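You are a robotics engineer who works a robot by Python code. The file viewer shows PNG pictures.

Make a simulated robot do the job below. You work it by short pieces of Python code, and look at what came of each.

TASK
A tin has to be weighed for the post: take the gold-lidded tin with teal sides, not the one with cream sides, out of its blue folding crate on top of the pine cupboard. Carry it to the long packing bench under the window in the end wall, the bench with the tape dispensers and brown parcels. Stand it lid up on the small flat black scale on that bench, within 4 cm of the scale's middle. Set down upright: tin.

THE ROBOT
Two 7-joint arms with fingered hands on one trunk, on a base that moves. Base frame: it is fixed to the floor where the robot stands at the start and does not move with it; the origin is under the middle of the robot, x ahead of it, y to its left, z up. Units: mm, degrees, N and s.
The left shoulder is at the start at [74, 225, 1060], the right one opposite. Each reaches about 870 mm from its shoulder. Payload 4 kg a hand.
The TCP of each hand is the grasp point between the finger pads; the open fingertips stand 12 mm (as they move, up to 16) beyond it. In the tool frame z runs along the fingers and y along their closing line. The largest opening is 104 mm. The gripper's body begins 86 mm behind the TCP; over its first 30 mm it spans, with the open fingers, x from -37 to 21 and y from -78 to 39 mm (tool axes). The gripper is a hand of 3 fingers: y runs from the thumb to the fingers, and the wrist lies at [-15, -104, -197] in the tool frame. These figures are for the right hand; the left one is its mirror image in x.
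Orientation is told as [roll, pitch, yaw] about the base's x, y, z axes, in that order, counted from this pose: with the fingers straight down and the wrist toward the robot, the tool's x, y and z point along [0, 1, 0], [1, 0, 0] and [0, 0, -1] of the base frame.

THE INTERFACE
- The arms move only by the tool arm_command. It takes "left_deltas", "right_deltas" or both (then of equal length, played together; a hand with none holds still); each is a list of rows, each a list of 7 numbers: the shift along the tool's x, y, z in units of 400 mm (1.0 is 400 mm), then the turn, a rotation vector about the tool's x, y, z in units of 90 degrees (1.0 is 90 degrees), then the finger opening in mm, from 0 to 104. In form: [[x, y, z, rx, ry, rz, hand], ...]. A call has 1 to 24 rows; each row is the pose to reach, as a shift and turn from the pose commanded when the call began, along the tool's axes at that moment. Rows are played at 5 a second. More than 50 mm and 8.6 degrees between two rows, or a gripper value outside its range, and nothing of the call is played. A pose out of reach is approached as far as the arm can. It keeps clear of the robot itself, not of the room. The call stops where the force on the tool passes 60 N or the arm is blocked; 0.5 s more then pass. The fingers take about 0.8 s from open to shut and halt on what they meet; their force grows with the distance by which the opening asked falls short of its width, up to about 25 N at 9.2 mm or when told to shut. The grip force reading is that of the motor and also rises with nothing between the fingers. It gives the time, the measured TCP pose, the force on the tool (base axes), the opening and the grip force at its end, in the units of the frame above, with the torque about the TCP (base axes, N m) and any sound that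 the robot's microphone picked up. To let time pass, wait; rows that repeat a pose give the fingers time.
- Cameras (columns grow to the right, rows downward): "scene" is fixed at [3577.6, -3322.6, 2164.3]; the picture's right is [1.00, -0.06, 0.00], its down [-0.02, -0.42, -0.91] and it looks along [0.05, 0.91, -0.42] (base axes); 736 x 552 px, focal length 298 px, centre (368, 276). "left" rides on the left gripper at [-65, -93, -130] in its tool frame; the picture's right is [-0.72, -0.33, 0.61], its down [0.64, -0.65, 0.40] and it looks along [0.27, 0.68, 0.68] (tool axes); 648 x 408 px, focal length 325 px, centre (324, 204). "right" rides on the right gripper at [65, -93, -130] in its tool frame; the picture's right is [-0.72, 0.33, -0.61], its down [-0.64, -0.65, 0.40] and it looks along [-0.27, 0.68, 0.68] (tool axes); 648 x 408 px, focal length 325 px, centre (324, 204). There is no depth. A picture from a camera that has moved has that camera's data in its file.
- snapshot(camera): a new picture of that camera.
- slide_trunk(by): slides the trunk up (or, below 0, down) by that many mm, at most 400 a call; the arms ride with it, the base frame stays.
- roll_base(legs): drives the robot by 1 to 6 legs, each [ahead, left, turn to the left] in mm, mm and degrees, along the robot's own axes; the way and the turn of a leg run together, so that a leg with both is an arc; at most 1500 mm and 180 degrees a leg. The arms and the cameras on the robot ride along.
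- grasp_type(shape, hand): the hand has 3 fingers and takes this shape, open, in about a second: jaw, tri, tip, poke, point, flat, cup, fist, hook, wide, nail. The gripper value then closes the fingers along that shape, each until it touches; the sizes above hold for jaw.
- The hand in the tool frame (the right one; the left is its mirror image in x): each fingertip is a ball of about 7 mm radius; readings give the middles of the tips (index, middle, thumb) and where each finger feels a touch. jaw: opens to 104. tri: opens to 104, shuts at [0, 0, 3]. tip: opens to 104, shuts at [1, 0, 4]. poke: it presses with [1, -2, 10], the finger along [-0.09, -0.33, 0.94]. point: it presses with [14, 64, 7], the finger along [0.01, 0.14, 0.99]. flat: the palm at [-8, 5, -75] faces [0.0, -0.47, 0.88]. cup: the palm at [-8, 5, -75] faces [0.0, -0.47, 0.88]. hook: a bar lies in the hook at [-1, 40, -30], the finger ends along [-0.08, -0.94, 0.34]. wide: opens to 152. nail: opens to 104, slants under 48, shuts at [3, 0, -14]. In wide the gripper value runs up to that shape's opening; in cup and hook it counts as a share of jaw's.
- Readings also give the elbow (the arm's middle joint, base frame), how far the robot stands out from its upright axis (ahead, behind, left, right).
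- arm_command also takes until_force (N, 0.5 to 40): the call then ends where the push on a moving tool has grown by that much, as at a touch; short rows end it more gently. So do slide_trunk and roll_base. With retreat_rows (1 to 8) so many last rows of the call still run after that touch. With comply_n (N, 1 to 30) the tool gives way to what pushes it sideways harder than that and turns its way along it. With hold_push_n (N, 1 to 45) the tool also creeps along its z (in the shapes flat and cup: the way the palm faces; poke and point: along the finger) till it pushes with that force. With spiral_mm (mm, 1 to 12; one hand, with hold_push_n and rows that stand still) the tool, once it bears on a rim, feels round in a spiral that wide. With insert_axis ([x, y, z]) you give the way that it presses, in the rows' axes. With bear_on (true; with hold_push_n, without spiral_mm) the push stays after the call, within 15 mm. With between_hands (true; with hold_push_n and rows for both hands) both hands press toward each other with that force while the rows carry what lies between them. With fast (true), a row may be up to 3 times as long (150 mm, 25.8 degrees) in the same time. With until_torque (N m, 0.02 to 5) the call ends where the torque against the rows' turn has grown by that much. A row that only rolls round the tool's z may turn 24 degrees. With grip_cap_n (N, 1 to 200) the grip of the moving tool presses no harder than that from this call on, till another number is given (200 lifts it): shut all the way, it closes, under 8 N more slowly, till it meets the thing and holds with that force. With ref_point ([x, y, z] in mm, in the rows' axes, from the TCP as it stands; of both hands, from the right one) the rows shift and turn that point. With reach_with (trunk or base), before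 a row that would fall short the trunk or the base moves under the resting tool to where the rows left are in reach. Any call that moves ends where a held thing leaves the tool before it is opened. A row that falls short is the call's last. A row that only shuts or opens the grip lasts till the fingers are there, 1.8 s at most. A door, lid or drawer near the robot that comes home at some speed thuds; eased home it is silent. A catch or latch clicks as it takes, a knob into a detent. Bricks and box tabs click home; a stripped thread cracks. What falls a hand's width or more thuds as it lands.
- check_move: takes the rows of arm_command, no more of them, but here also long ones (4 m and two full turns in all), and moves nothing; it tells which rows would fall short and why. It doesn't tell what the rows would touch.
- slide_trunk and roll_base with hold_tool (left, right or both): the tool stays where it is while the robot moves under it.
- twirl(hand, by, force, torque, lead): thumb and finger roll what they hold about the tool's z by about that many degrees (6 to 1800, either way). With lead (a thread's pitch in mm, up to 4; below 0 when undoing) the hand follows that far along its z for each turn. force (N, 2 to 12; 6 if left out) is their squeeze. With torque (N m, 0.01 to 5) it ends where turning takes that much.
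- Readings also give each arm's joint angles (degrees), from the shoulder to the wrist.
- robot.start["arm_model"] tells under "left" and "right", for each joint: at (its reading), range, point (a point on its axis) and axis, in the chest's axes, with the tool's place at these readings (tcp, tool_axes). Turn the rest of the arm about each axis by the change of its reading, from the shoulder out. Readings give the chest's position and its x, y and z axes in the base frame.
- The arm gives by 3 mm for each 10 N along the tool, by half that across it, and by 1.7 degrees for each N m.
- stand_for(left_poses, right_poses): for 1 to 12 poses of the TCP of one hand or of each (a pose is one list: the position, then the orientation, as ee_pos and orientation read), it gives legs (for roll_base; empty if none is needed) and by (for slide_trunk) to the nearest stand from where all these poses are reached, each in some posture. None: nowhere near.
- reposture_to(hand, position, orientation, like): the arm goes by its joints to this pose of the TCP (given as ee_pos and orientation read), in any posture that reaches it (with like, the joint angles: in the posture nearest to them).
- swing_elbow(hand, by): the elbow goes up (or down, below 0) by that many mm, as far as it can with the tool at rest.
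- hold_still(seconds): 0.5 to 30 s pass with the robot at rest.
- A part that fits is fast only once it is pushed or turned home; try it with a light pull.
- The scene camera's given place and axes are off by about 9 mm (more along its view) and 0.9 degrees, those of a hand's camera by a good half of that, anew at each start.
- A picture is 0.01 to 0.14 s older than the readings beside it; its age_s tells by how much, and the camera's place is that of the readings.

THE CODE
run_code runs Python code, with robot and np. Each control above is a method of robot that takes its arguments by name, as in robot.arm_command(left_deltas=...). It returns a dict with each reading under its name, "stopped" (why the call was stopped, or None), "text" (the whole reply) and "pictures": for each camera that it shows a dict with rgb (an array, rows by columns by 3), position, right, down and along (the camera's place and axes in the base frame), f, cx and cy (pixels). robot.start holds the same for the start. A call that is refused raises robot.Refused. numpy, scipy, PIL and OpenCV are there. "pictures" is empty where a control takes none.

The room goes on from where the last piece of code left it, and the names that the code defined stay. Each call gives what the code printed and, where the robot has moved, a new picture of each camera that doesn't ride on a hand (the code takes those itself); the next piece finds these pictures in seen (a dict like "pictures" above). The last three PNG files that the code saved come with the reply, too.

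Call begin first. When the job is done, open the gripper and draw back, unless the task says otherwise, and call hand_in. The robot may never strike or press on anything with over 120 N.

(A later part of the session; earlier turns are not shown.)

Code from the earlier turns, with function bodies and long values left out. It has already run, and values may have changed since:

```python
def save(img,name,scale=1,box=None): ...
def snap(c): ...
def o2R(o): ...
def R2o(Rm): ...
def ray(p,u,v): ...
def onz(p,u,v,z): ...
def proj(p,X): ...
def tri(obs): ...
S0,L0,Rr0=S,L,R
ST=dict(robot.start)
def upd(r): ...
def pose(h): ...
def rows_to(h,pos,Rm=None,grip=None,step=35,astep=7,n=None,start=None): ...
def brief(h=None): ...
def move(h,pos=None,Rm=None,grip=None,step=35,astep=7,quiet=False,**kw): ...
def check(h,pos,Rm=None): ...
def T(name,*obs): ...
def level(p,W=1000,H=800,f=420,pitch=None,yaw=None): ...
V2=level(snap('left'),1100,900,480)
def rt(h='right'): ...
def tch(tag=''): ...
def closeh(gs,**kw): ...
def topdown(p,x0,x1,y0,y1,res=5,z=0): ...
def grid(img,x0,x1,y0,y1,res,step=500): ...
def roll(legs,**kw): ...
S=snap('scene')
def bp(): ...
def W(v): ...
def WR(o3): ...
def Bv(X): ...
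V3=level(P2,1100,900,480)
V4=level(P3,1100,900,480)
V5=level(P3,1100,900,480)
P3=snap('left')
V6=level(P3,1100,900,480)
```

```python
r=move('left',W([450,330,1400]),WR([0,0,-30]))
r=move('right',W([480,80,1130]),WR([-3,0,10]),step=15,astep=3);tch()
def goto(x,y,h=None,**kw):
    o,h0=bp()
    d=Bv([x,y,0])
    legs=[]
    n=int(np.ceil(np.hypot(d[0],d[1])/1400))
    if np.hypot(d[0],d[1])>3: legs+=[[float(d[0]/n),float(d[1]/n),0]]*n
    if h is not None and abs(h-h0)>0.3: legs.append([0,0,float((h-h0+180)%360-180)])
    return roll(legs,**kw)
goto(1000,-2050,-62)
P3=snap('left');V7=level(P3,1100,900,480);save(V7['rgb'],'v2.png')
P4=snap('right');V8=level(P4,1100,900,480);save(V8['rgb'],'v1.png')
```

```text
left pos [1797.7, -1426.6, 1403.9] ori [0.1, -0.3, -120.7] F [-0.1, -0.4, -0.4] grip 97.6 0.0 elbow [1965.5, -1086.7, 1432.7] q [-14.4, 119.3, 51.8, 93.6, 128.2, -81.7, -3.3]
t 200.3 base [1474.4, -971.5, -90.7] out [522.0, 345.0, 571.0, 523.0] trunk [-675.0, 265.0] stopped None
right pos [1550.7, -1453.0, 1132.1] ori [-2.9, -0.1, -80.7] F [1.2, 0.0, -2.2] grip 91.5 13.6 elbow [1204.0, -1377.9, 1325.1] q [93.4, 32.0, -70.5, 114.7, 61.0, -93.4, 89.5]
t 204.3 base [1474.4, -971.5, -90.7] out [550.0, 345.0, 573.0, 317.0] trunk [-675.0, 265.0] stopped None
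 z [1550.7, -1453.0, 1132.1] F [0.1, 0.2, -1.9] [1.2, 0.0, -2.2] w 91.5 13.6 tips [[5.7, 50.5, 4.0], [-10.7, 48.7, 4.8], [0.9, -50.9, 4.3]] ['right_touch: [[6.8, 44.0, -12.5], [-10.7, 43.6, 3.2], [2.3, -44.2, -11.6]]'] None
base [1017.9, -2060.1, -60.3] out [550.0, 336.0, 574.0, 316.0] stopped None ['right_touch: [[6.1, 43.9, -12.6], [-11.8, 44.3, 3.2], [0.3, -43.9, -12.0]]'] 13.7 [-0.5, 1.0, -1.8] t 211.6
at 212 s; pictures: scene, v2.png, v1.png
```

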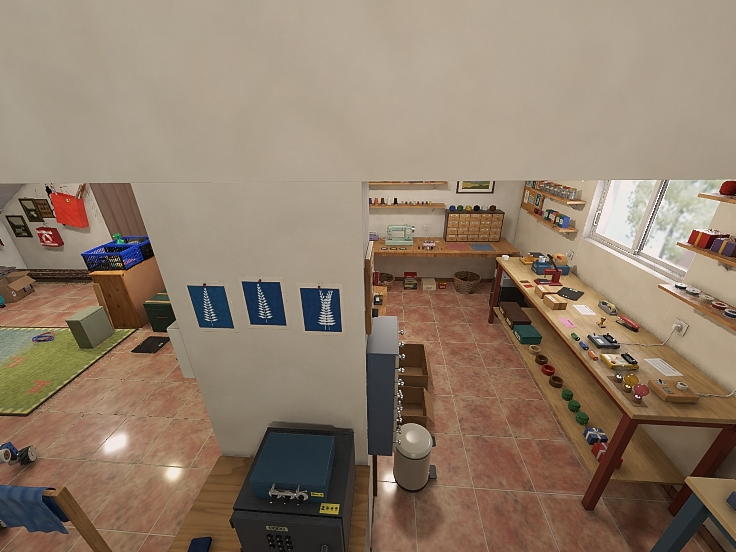

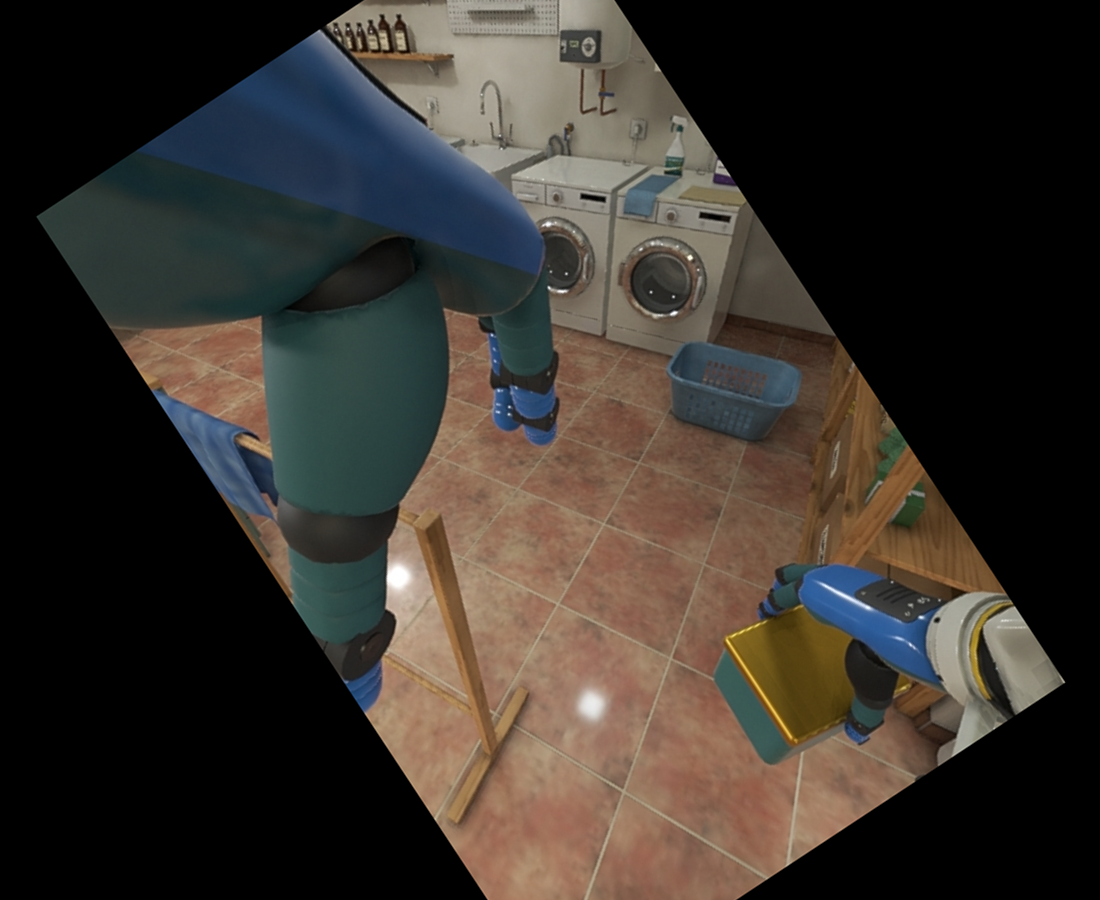

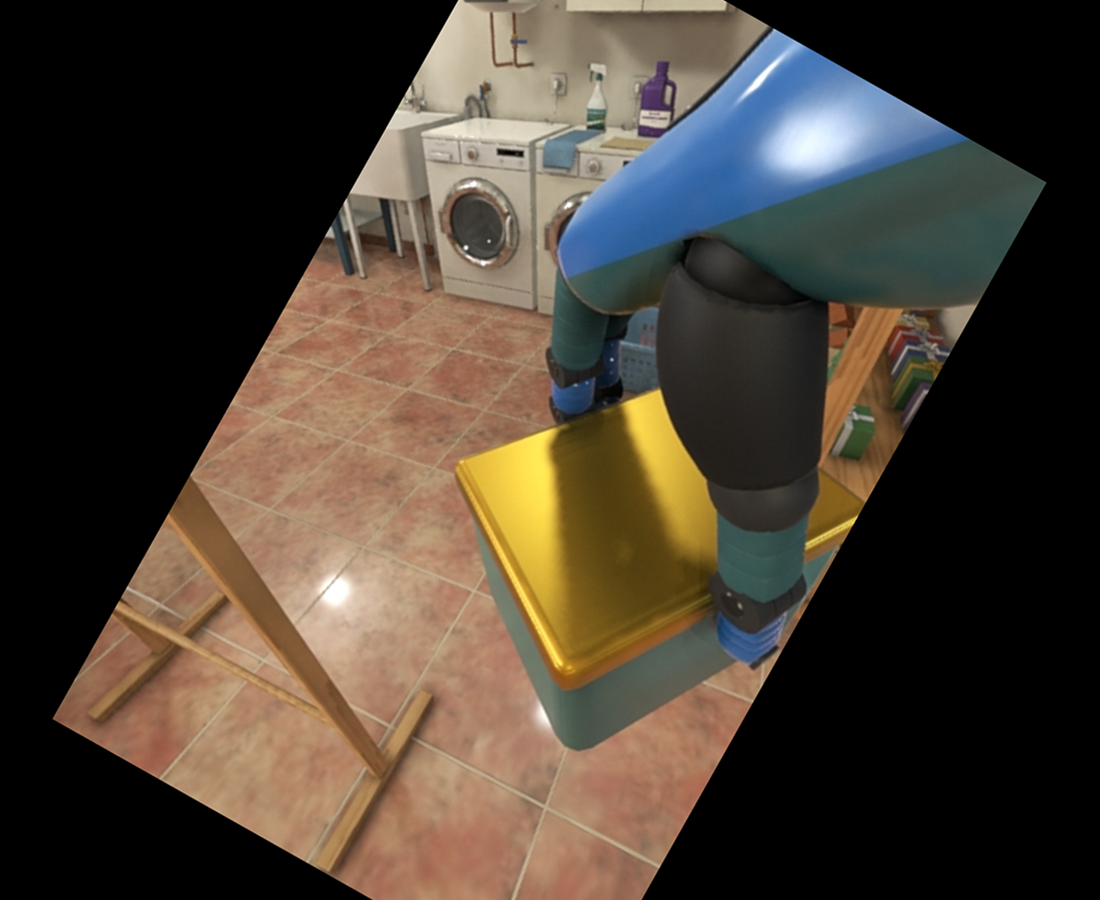

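```python
for n,(p,uv) in dict(rackF=(V7,(529,693)),rackN=(V7,(456,824)),rackF2=(V8,(432,697)),rackN2=(V8,(330,872)),basket=(V7,(672,413)),basket2=(V7,(760,441)),wash=(V7,(607,340))).items():
    X=onz(p,*uv,0 if 'rack' not in n else 10);print(n,X,Bv(X))
X,_=tri([(V7,428,520),(V3,683,259)]);print('racktop',X,_,Bv(X))
print('shelf',Bv([1026,-3104,0]))
X=onz(V7,912,502,0)
print(tri([(V7,912,502),(V8,855,433),(V6,741,415)]))
```

```text
rackF [ 1725.6 -2698.7    10. ] [905.3 298.3  10. ]
rackN [ 1775.2 -2340.9    10. ] [619.2 518.7  10. ]
rackF2 [ 1733.1 -2706.9    10. ] [916.2 300.8  10. ]
rackN2 [ 1780.9 -2352.3    10. ] [631.9 518.   10. ]
basket [ 1574.4 -4228.9     0. ] [2159.6 -591.2    0. ]
basket2 [ 1139.7 -4163.7     0. ] [1887.6 -936.5    0. ]
wash [ 2090.5 -4820.2     0. ] [2928.9 -435.8    0. ]
racktop [ 1762.9 -2517.9  1021.8] [array([ 1.3, -0.3]), array([-0.4, -0. ])] [ 766.8  420.3 1021.8]
shelf [ 910.8 -510.2    0. ]
(array([  893.8, -3277.3,   598.5]), [array([-2.1,  1.5]), array([ 0.6, -3.2]), array([0.8, 0.4])])
at 212 s; pictures: none, as the robot has not moved
```

```python
roll([[0,-80,0],[450,0,0]])
print(Bv([1726,-2699,0]),Bv([1026,-3104,0]))
P3=snap('left');V7=level(P3,1100,900,480);save(V7['rgb'],'v2.png')
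```

```text
base [1163.1, -2474.8, -60.5] out [550.0, 333.0, 585.0, 308.0] stopped None ['right_touch: [[7.0, 43.4, -12.7], [-11.1, 44.8, 2.7], [1.2, -44.1, -11.1]]'] 13.6 [0.2, 0.1, -1.9] t 218.4
[472.3 379.5   0. ] [ 480.1 -429.2    0. ]
at 219 s; pictures: scene, v2.png
```

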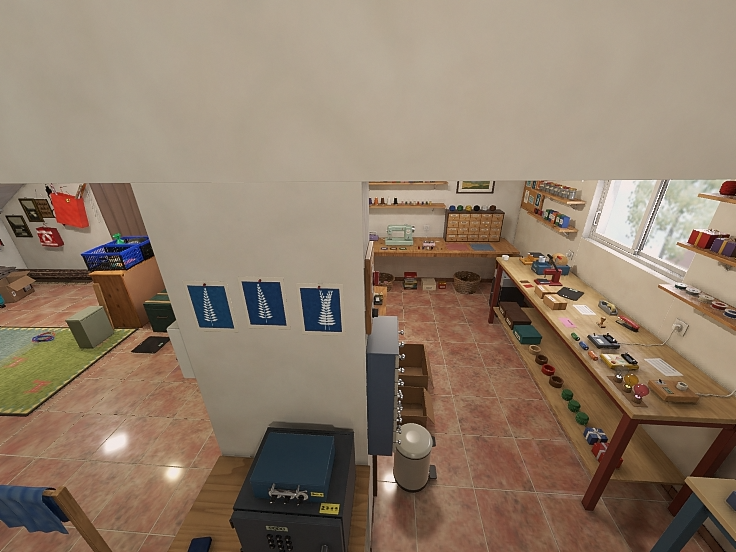

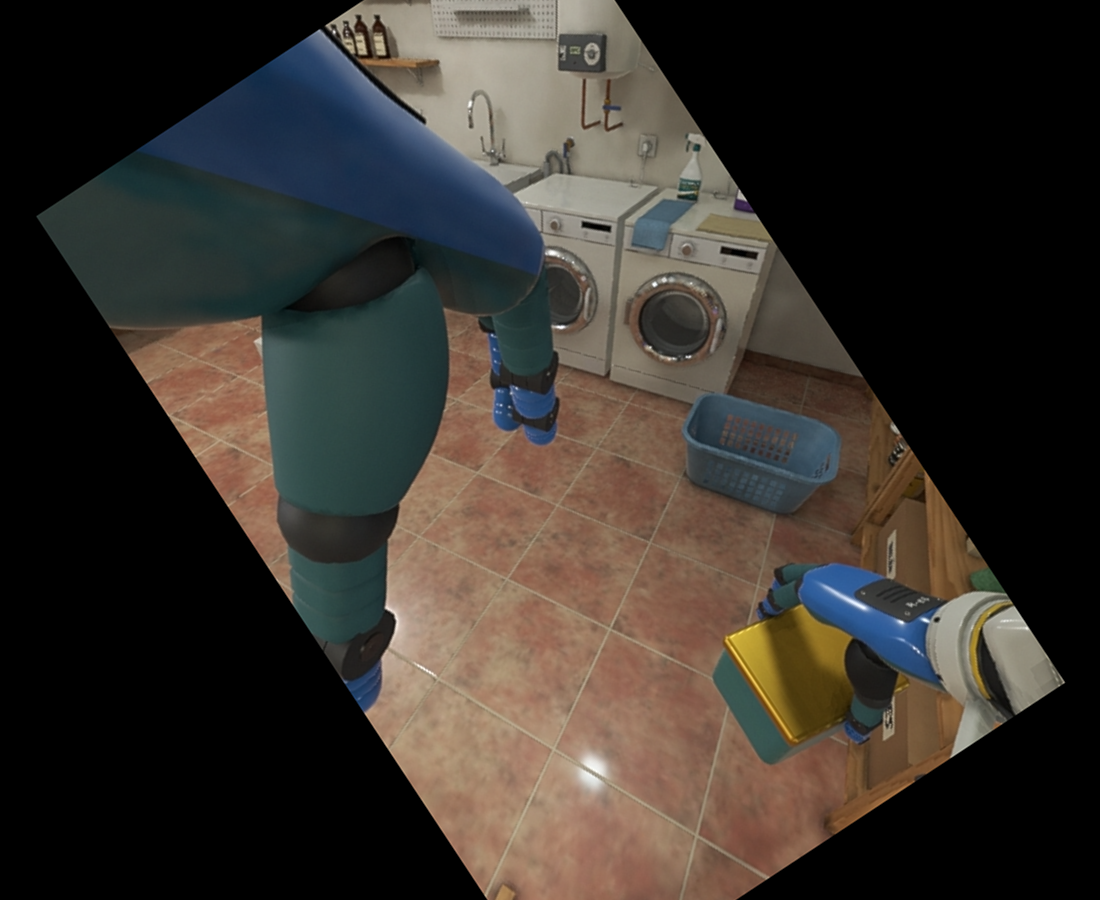

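```python
a=Bv(onz(V7,515,892,15));b_=Bv(onz(V7,823,828,0));print(a,b_)
if a[1]>330 and b_[1]<-380:
    roll([[1200,0,0]])
    if not ST['stopped']: roll([[0,0,53]])
    r=move('left',W([450,330,1400]),WR([0,-12,-5]))
    P3=snap('left');V7=level(P3,1100,900,480);save(V7['rgb'],'v2.png')
    P4=snap('right');V8=level(P4,1100,900,480);save(V8['rgb'],'v1.png')
```

```text
[474.3 383.   15. ] [ 480.1 -401.8    0. ]
base [1757.3, -3525.9, -60.4] out [551.0, 339.0, 573.0, 317.0] stopped None ['right_touch: [[7.1, 44.2, -12.5], [-11.1, 44.4, 2.9], [1.4, -44.2, -12.5]]'] 14.0 [-0.5, 0.1, -1.1] t 227.1
base [1754.5, -3526.7, -7.1] out [550.0, 337.0, 574.0, 316.0] stopped None ['right_touch: [[6.2, 44.1, -12.9], [-11.7, 44.3, 3.3], [1.7, -43.7, -11.4]]'] 13.2 [-0.1, 0.7, -1.8] t 229.9
left pos [2241.4, -3254.9, 1399.4] ori [-0.2, -12.5, -12.1] F [-0.5, -0.4, 1.0] grip 97.6 0.1 elbow [1910.7, -3024.2, 1394.9] q [-6.7, 110.5, 53.2, 111.5, 103.6, -78.5, 32.3]
t 231.2 base [1754.5, -3526.7, -7.1] out [550.0, 337.0, 595.0, 317.0] trunk [-676.0, 264.0] stopped None
at 233 s; pictures: scene, v2.png, v1.png
```

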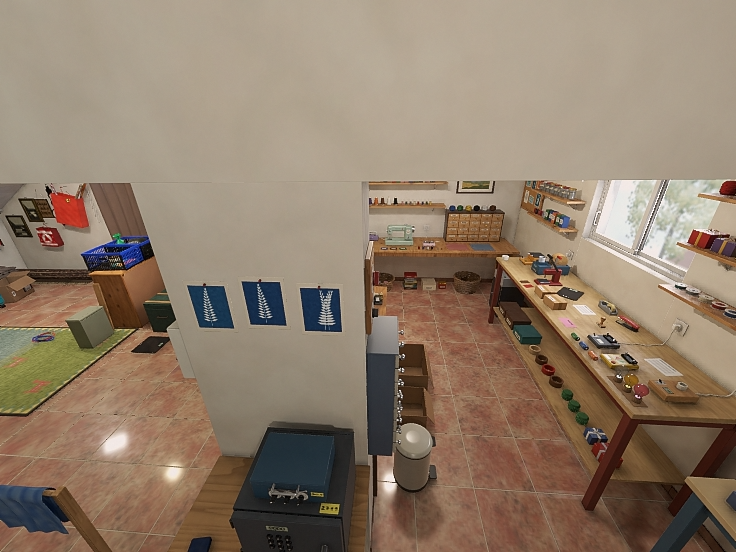

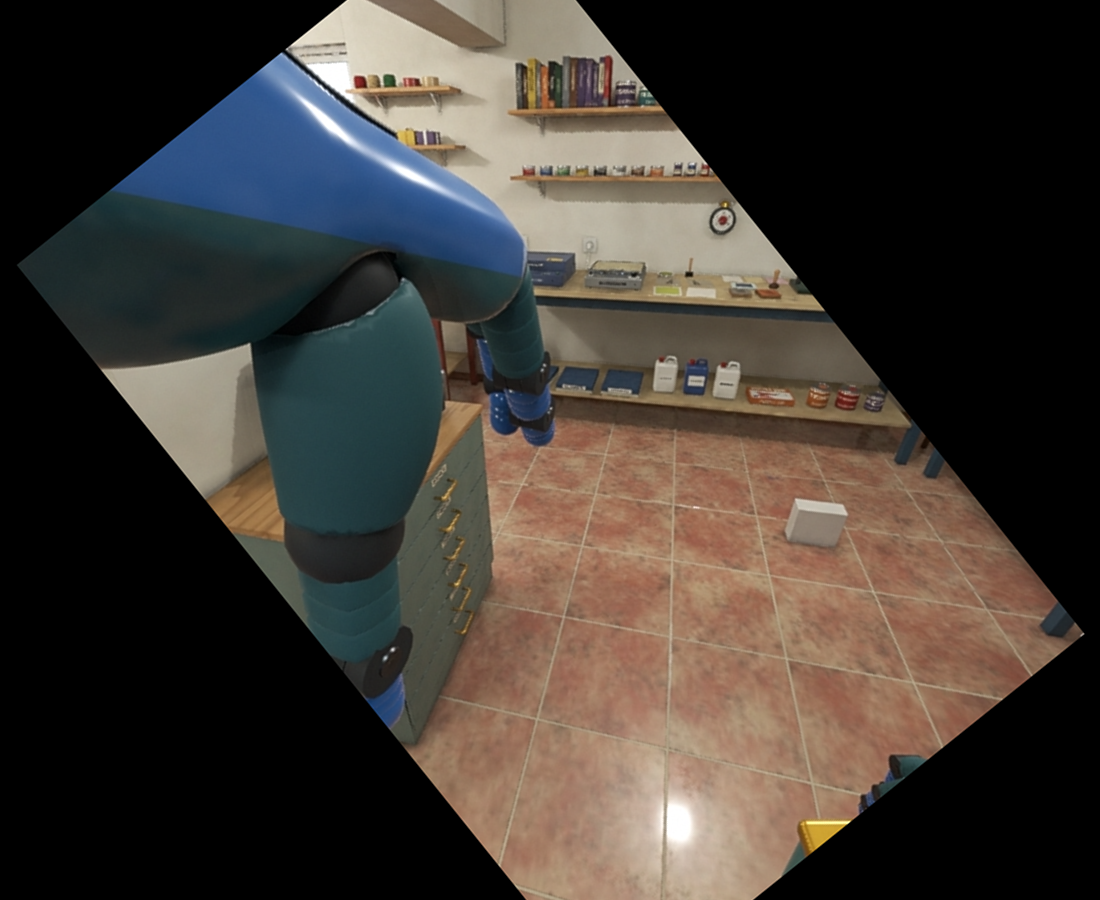

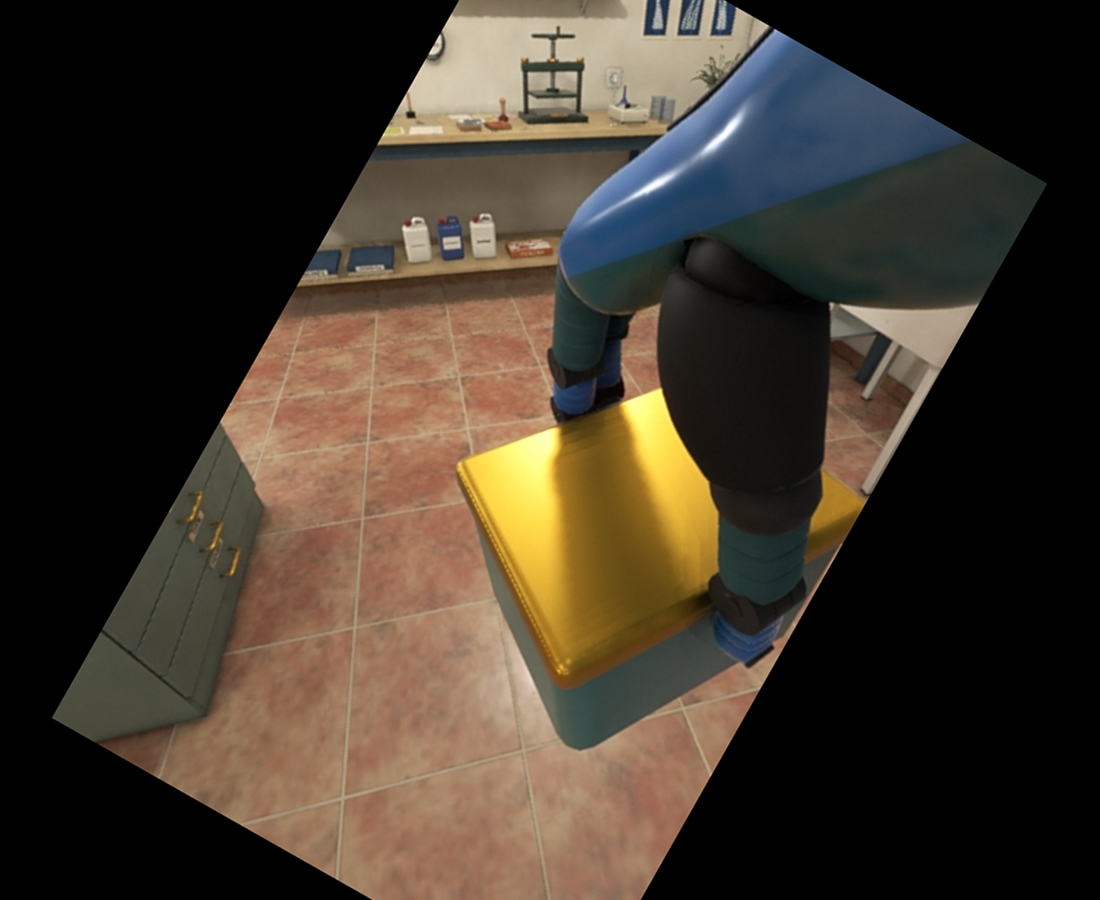

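```python
for n,(p,uv) in dict(cabN=(V7,(411,744)),cabF=(V7,(493,578)),white1=(V7,(785,541)),white2=(V7,(836,548)),benchleg=(V7,(900,463)),cabN2=(V8,(205,716)),cabF2=(V8,(264,505))).items():
    X=onz(p,*uv,0);print(n,X,Bv(X))
print('safe', [onz(S,u,v,z) for u,v,z in ((232,520,1200),(350,500,1200))])
print('blue bench corner',onz(S,686,479,850),Bv(onz(S,686,479,850)))
```

```text
cabN [ 2845.1 -2794.5     0. ] [991.8 861.4   0. ]
cabF [ 3532.1 -2902.1     0. ] [1686.8  839.5    0. ]
white1 [ 3899.3 -4197.6     0. ] [2211.3 -400.7    0. ]
white2 [ 3875.  -4413.3     0. ] [2213.8 -617.7    0. ]
benchleg [ 4663.  -5071.3     0. ] [ 3077.1 -1173.2     0. ]
cabN2 [ 2860.5 -2808.5     0. ] [1008.8  849.4    0. ]
cabF2 [ 3561.1 -2900.9     0. ] [1715.4  844.3    0. ]
safe [array([ 3226.1, -2837.2,  1200. ]), array([ 3553.7, -2805.1,  1200. ])]
blue bench corner [ 4969.2 -2616.1   850. ] [3077.5 1301.   850. ]
at 233 s; pictures: none, as the robot has not moved
```

```python
o,d=ray(V7,485,47);ob=Bv(o);db=Bv(o+d*1000)-ob
print('beam',[ob+db*(u-ob[0])/db[0] for u in (3500,3800)])
print('beam2',tri([(V7,505,45),(V2,629,224)]))
roll([[0,130,0],[1200,0,0],[1200,0,0]])
r=move('left',W([400,380,1400]),WR([0,-5,60]))
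P3=snap('left');V7=level(P3,1100,900,480);save(V7['rgb'],'v2.png')
```

```text
beam [array([3500. , 1375.1, 2030.4]), array([3800. , 1479. , 2079.9])]
beam2 (array([ 5890.4, -2616.3,  2120. ]), [array([-0. , -0.7]), array([-0. ,  0.3])])
base [4165.0, -3688.1, -6.6] out [549.0, 348.0, 595.0, 317.0] stopped None ['right_touch: [[6.1, 44.3, -12.4], [-10.8, 45.3, 3.5], [0.6, -42.5, -12.4]]'] 14.1 [-0.7, -1.0, -1.6] t 248.3
left pos [4607.7, -3357.1, 1400.2] ori [0.0, -5.0, 53.3] F [0.0, 0.4, 0.0] grip 97.6 0.1 elbow [4317.9, -3227.5, 1466.6] q [-4.3, 125.6, 47.3, 109.3, 95.4, -113.2, 87.2]
t 250.7 base [4164.9, -3688.0, -6.6] out [551.0, 348.0, 555.0, 317.0] trunk [-676.0, 264.0] stopped None
at 251 s; pictures: scene, v2.png
```

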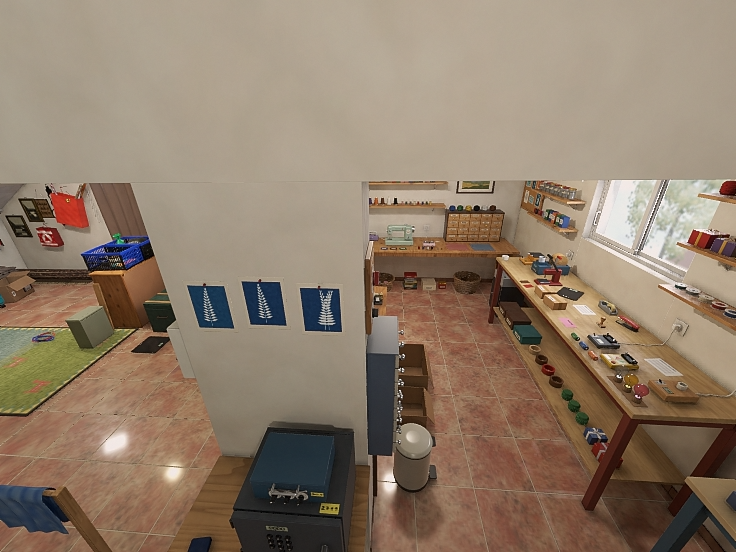

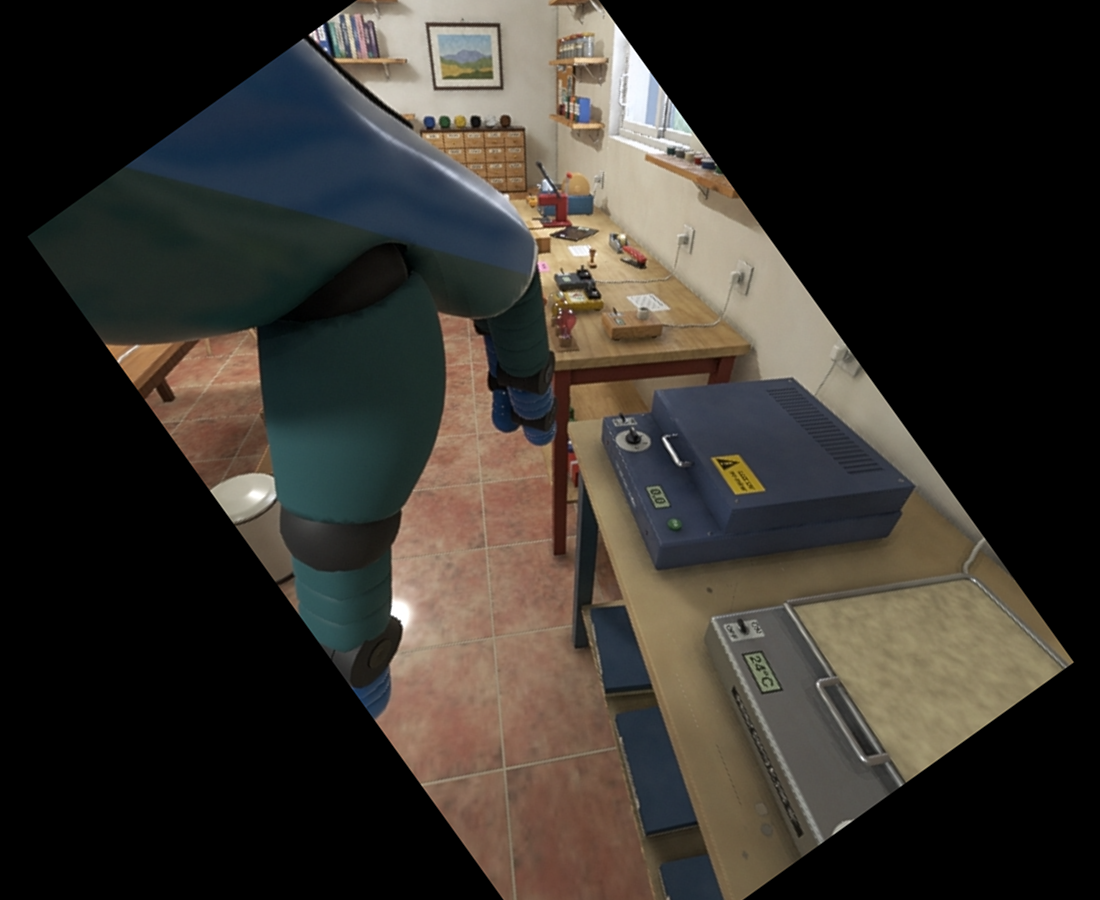

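```python
for n,(p,uv) in dict(blueleg=(V7,(573,647)),redleg=(V7,(553,555)),bin=(V7,(290,579)),tleg=(V7,(168,401)),Sred=(S,(582,505)),Sbin=(S,(436,479)),Sbox=(S,(428,390)),Sbox2=(S,(427,422)),Sbox3=(S,(434,420)),Sfar=(S,(488,323))).items():
    X=onz(p,*uv,0);print(n,X,Bv(X))
X,e=tri([(V7,553,361),(S,633,415)]);print('bench corner',X,Bv(X),e)
X,e=tri([(V7,575,233),(S,571,293.5)]);print('scale',X,Bv(X),e)
X,e=tri([(V7,567,321),(S,641,389.5)]);print('bulb',X,Bv(X),e)
print(check('left',W([330,430,1400]),WR([0,0,90])))
```

```text
blueleg [ 4921.3 -2672.8     0. ] [ 634.7 1095.4    0. ]
redleg [ 4972.4 -2276.9     0. ] [ 639.9 1494.6    0. ]
bin [ 3973.6 -2097.1     0. ] [-372.9 1558.4    0. ]
tleg [3130.9 -514.     0. ] [-1391.9  3034.1     0. ]
Sred [ 5028.6 -2274.8     0. ] [ 695.6 1503.1    0. ]
Sbin [ 4124.4 -2061.5     0. ] [-227.2 1611.1    0. ]
Sbox [ 4261.4 -1258.5     0. ] [-183.3 2424.5    0. ]
Sbox2 [ 4169.8 -1603.2     0. ] [-234.7 2071.5    0. ]
Sbox3 [ 4233.5 -1587.3     0. ] [-173.3 2094.7    0. ]
Sfar [5299.9 -192.9    0. ] [ 725.7 3602.4    0. ]
bench corner [ 4949.2 -2347.9   909.5] [ 625.1 1421.4  909.5] [array([ 0.8, -1.7]), array([-0.6,  0.8])]
scale [ 5423.3 -1182.3   942.8] [ 962.  2633.7  942.8] [array([ 1.8, -3.6]), array([-1.5,  1.6])]
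bulb [ 5014.7 -2278.3   995.8] [ 682.1 1498.   995.8] [array([ 2.2, -4.4]), array([-1.7,  2.1])]
every row is in reach
left fingertips at the last pose, as now bent (base frame): [[4554.0, -3245.0, 1396.0], [4537.0, -3239.0, 1396.0], [4535.0, -3357.0, 1398.0]]
at 253 s; pictures: scene
```

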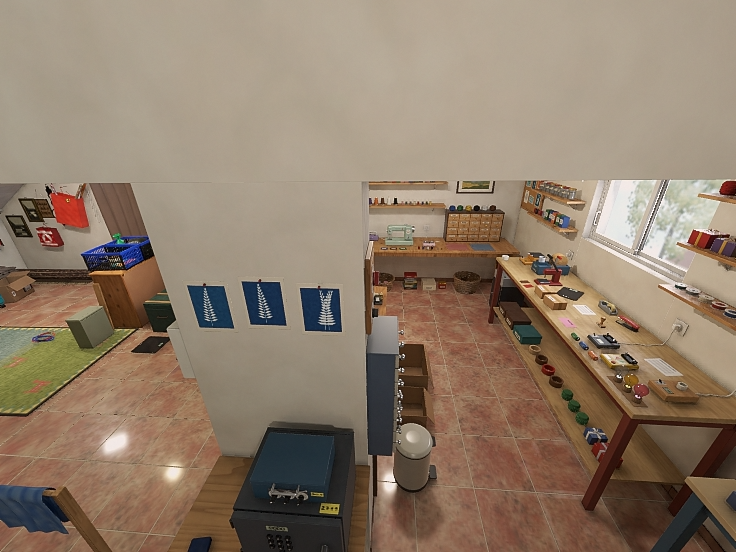

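```python
r=move('left',W([450,300,1400]),WR([0,-5,10]))
roll([[0,0,89.3]])
P3=snap('left');V7=level(P3,1100,900,480);save(V7['rgb'],'v2.png')
P4=snap('right');V8=level(P4,1100,900,480);save(V8['rgb'],'v1.png')
```

```text
left pos [4647.2, -3442.0, 1399.8] ori [-0.1, -5.4, 3.2] F [-0.3, -0.1, 0.6] grip 97.6 0.1 elbow [4322.6, -3222.2, 1450.0] q [-8.0, 123.3, 51.5, 108.9, 105.1, -84.0, 49.6]
t 257.0 base [4164.9, -3688.0, -6.6] out [550.0, 348.0, 563.0, 317.0] trunk [-676.0, 264.0] stopped None
base [4160.9, -3684.6, 82.5] out [550.0, 343.0, 562.0, 318.0] stopped None ['right_touch: [[7.0, 45.4, -12.8], [-10.7, 45.4, 3.0], [0.6, -43.3, -10.8]]'] 13.6 [0.0, 0.9, -1.5] t 261.4
at 263 s; pictures: scene, v2.png, v1.png
```

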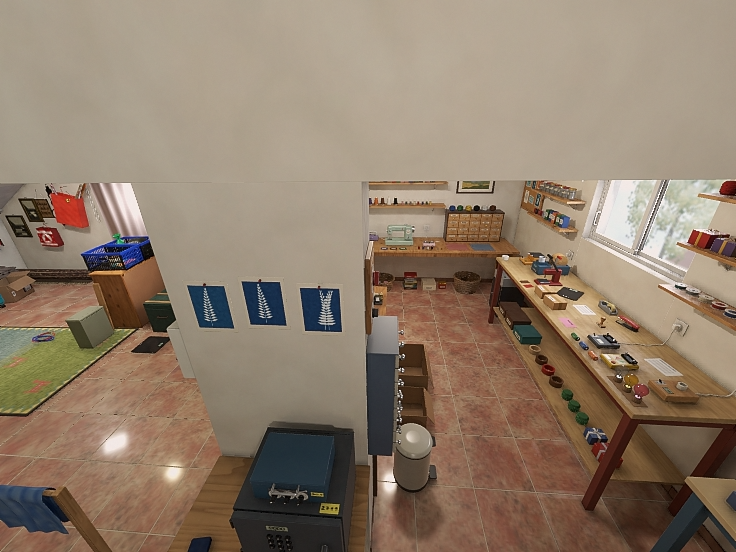

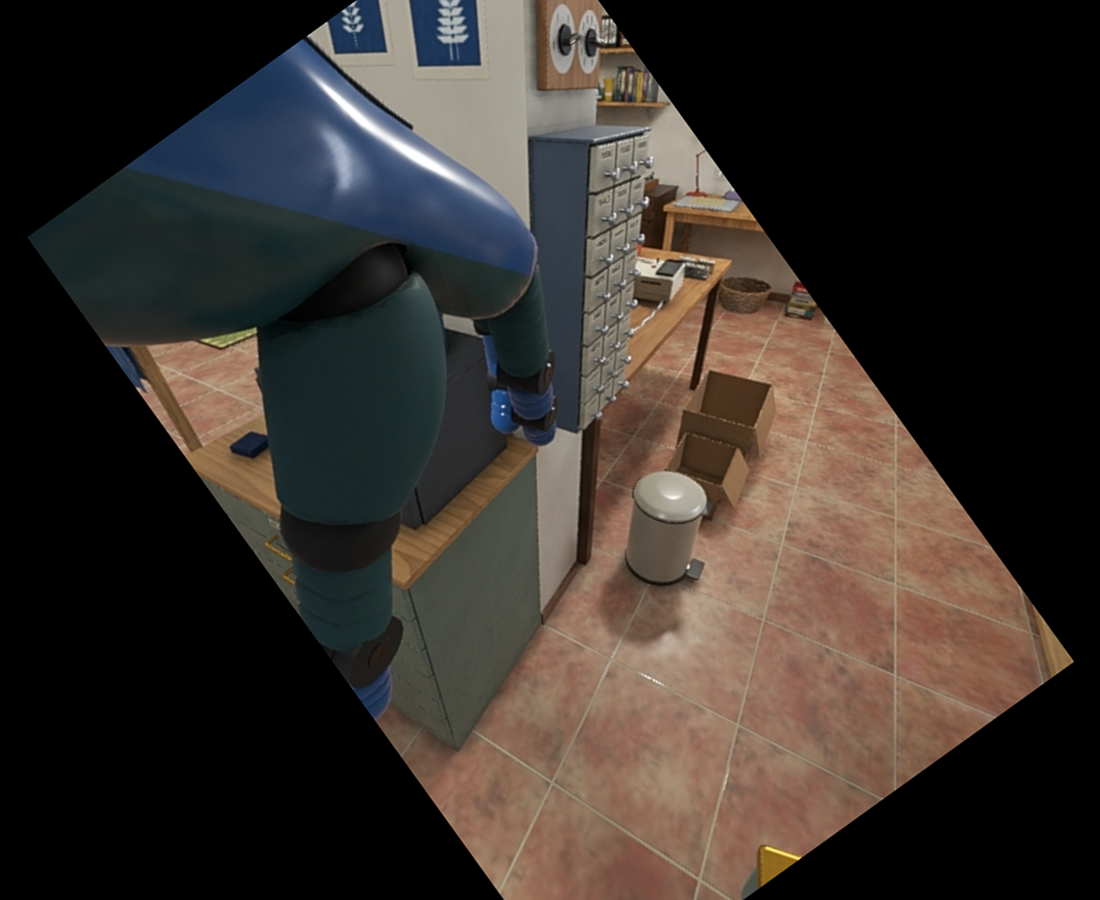

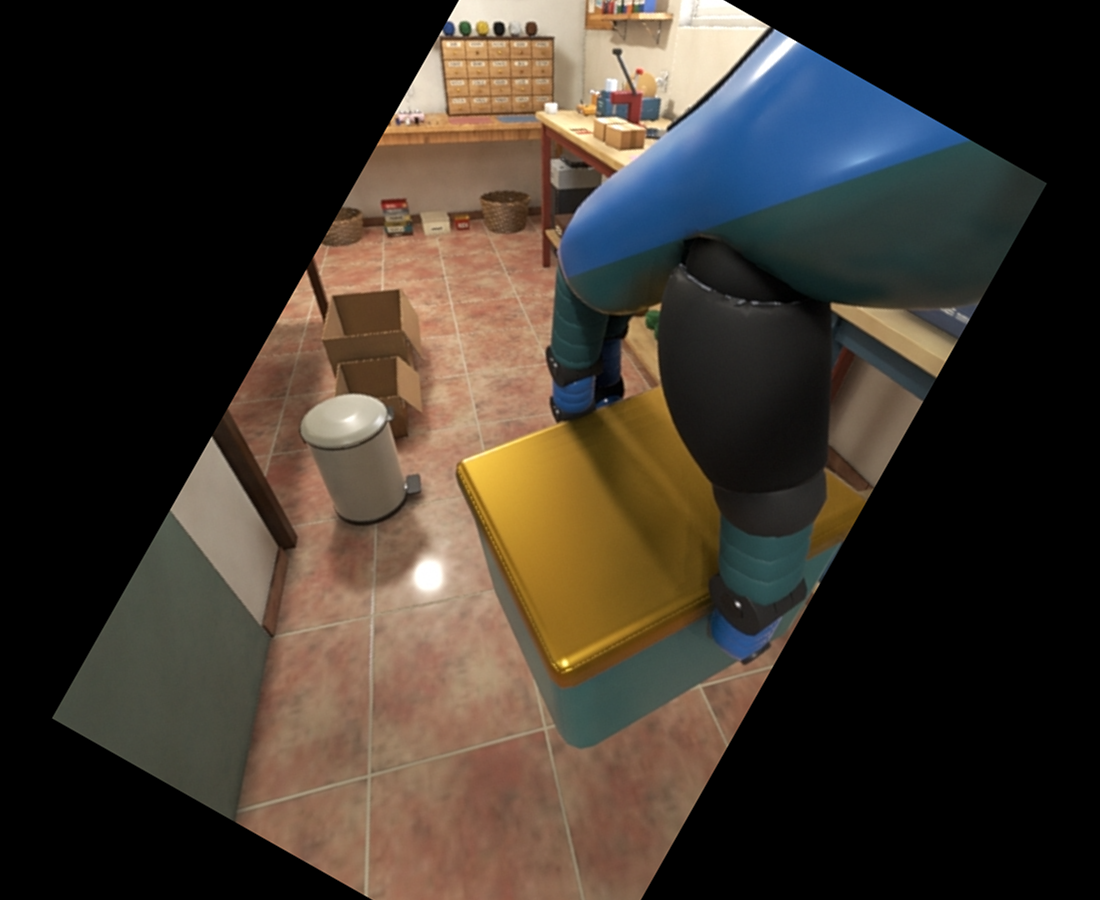

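```python
def TB(n,*obs):
    X,e=tri(obs);print(n,X,Bv(X),e);return X
TB('pedal',(V7,704,562),(V8,419,475))
TB('flap1',(V7,732,505),(V8,421,413))
TB('flap2',(V7,758,454),(V8,421,363))
TB('flap2b',(V7,776,410),(V8,419,315))
TB('cabtop',(V7,590,142),(S,397,353))
TB('cabtop far',(V7,649,127),(S,398,316))
for n,(p,uv) in dict(cab=(V7,(458,749)),pil=(V7,(543,624)),redfar=(V8,(543,267)),box=(V8,(407,434))).items():
    X=onz(p,*uv,0);print(n,X,Bv(X))
print(Bv([4921,-2673,0]),Bv([4972,-2277,0]),Bv([5423,-1182,0]))
```

```text
pedal [ 4089.6 -1948.5    22.8] [1711.9  297.3   22.8] [array([ 0.5, -0. ]), array([-0.4,  0.3])]
flap1 [ 4159.6 -1589.1    34.3] [2077.4  274.8   34.3] [array([ 1.3, -0. ]), array([-1.1,  0.6])]
flap2 [ 4244.3 -1088.6   -19.2] [2584.6  256.2  -19.2] [array([-0.2,  0. ]), array([ 0.1, -0.1])]
flap2b [4292.6 -860.   126.5] [2817.6  238.1  126.5] [array([ 1.6, -0. ]), array([-1.3,  0.6])]
cabtop [ 3724.5 -2466.4  1447. ] [1150.8  591.7 1447. ] [array([ 5.2, -3.8]), array([-1.9,  1.7])]
cabtop far [ 3761.6 -2230.2  1453.2] [1389.9  585.7 1453.2] [array([ 5. , -3.7]), array([-1.9,  1.5])]
cab [ 3537.  -2884.9     0. ] [711.4 723.    0. ]
pil [ 3605.6 -2425.3    -0. ] [1176.   714.9   -0. ]
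redfar [5263.4 -149.     0. ] [3649.3 -631.6    0. ]
box [ 4087.9 -1661.6     0. ] [1996.2  336.4    0. ]
[1102.2 -621.6    0. ] [1501.4 -620.4    0. ] [2645.9 -924.6    0. ]
at 263 s; pictures: none, as the robot has not moved
```

```python
roll([[0,-220,0],[1000,0,0]])
r=move('left',W([470,240,1400]),WR([0,-8,-40]))
P3=snap('left');V7=level(P3,1100,900,480);save(V7['rgb'],'v2.png')
print(Bv([4972,-2277,0]),Bv([5263,-149,0]),Bv([4244,-1089,0]),Bv([3762,-2230,0]))
```

```text
base [4517.6, -2713.7, 81.9] out [550.0, 333.0, 563.0, 317.0] stopped None ['right_touch: [[6.3, 44.8, -12.6], [-11.7, 44.4, 2.0], [0.3, -42.7, -11.4]]'] 14.5 [0.5, -0.8, -1.9] t 271.9
left pos [4344.5, -2213.5, 1399.5] ori [0.2, -8.2, 42.0] F [-0.2, 1.2, -0.3] grip 97.6 0.0 elbow [4059.4, -2527.6, 1452.9] q [-19.3, 124.2, 55.1, 99.9, 135.3, -65.8, -5.9]
t 274.2 base [4517.6, -2713.7, 81.9] out [550.0, 333.0, 561.0, 317.0] trunk [-676.0, 264.0] stopped None
[ 496.4 -388.3    0. ] [2644.1 -376.6    0. ] [1569.9  499.8    0. ] [372.4 816.2   0. ]
at 274 s; pictures: scene, v2.png
```

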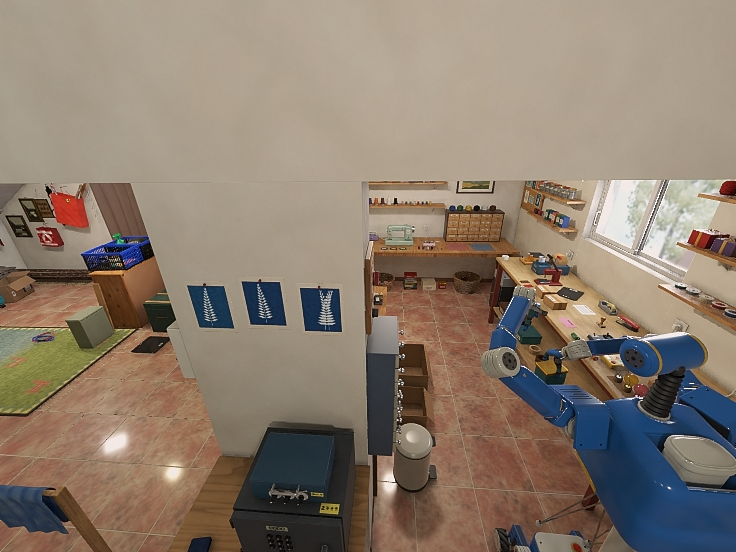

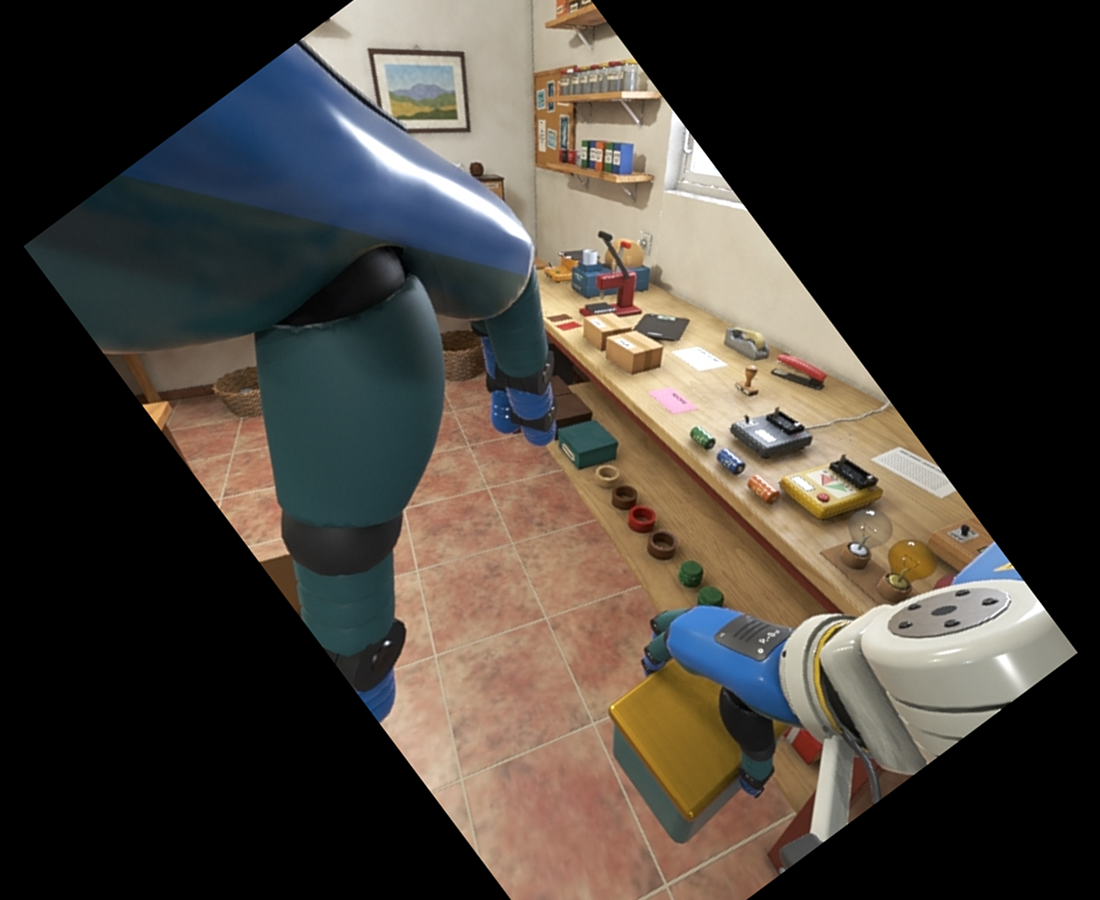

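```python
V9=V7;P9=P3
print('leg',Bv(onz(V7,769,857,0)))
roll([[1000,0,0]])
P10=snap('left');V10=level(P10,1300,1100,620);save(V10['rgb'],'v2.png')
```

```text
leg [ 525.  -386.8    0. ]
base [4660.8, -1712.8, 81.6] out [548.0, 333.0, 561.0, 317.0] stopped None ['right_touch: [[7.2, 44.9, -12.8], [-10.9, 44.7, 3.2], [1.2, -42.3, -9.0]]'] 13.9 [0.1, 0.4, -2.8] t 281.7
at 282 s; pictures: scene, v2.png
```

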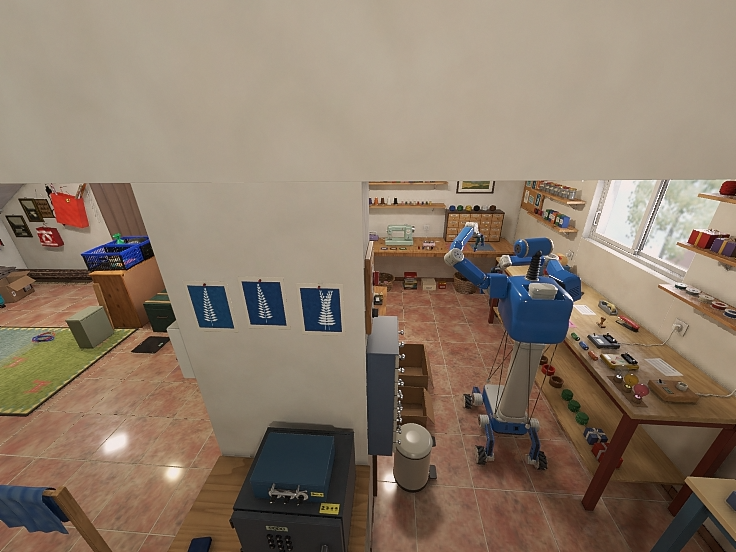

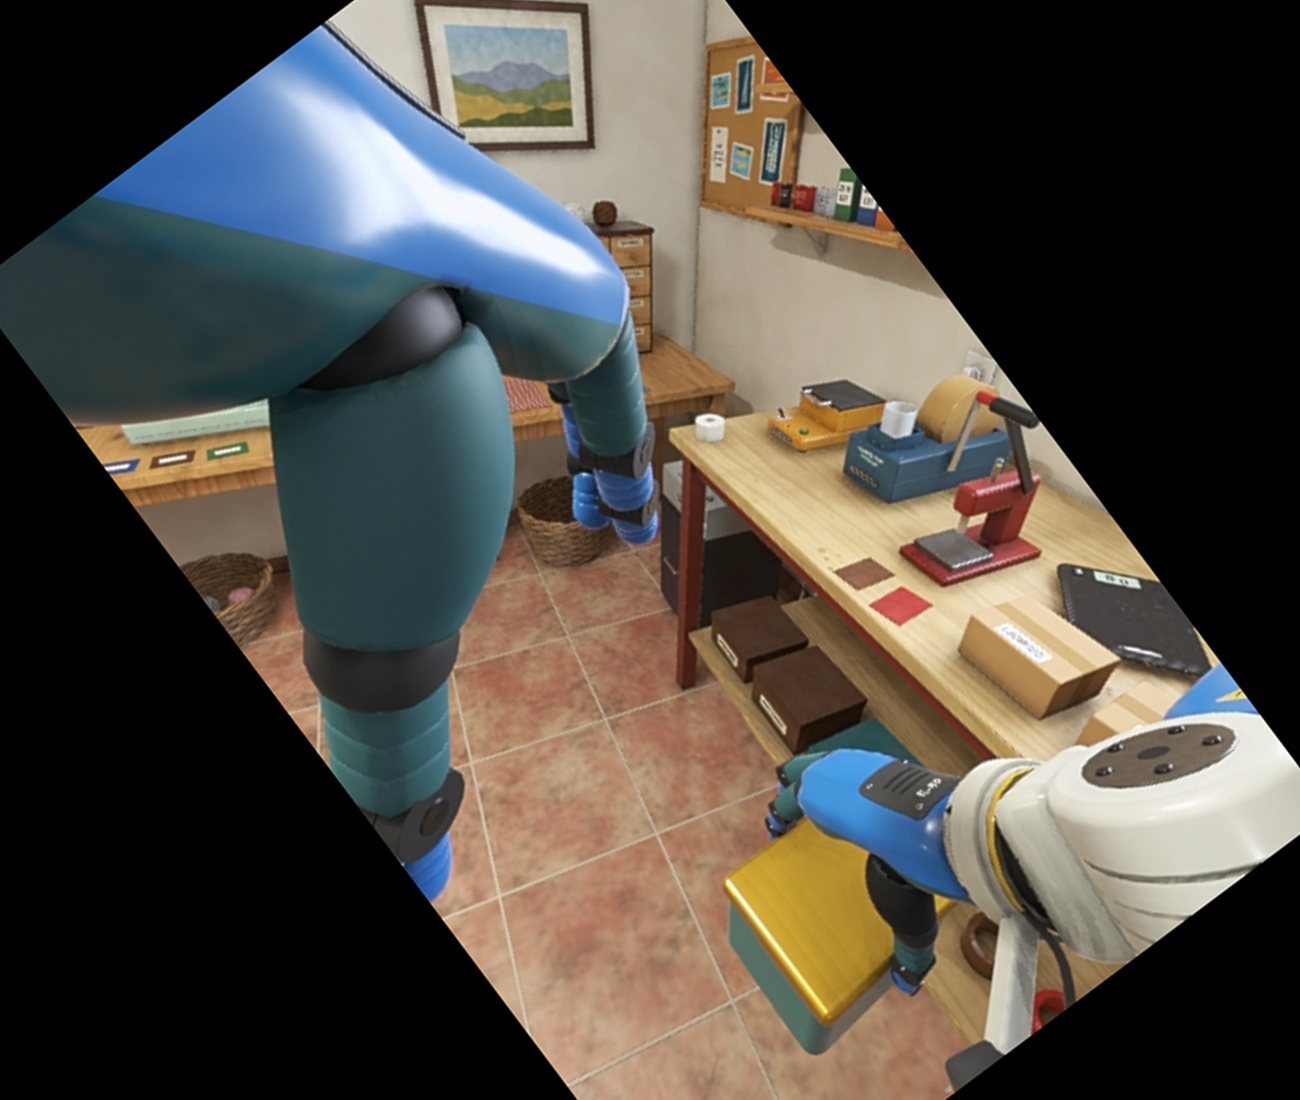

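```python
save(V10['rgb'],'v1.png',3,(900,480,1260,760))
V9b=level(P9,1300,1100,620)
save(V9b['rgb'],'v2.png',5,(680,330,900,490))
TB('c far-left',(V9,645,313),(V10,1059,563))
TB('c near-right',(V9,679,340),(V10,1208,677))
TB('c far-right',(V9,690,318),(V10,1162,582))
TB('lever',(V9,603,234),(V10,1034,417))
TB('parcel',(V9,601,351),(V10,1037,718))
TB('bench corner',(V10,669,430),(S0,496,257))
```

```text
c far-left [5462.9 -957.1  905.4] [ 864.8 -683.1  905.4] [array([-0.2,  0.3]), array([ 0.6, -0.6])]
c near-right [ 5408.9 -1207.2   895.1] [ 609.4 -666.2  895.1] [array([-0.9,  1.3]), array([ 3. , -2.7])]
c far-right [ 5586.3 -1063.7   894.2] [ 777.3 -820.7  894.2] [array([-1. ,  1.5]), array([ 2.8, -2.9])]
lever [5272.8 -927.7 1192.9] [ 866.1 -490.8 1192.9] [array([-0.1,  0.2]), array([ 0.3, -0.4])]
parcel [ 5150.7 -1130.9   882.9] [ 647.2 -399.6  882.9] [array([-0.5,  0.6]), array([ 1.5, -1.3])]
bench corner [5342.6   55.4  797.8] [1848.9 -416.2  797.8] [array([ 7.8, -6.2]), array([-2.2,  1.1])]
at 282 s; pictures: v1.png, v2.png
```

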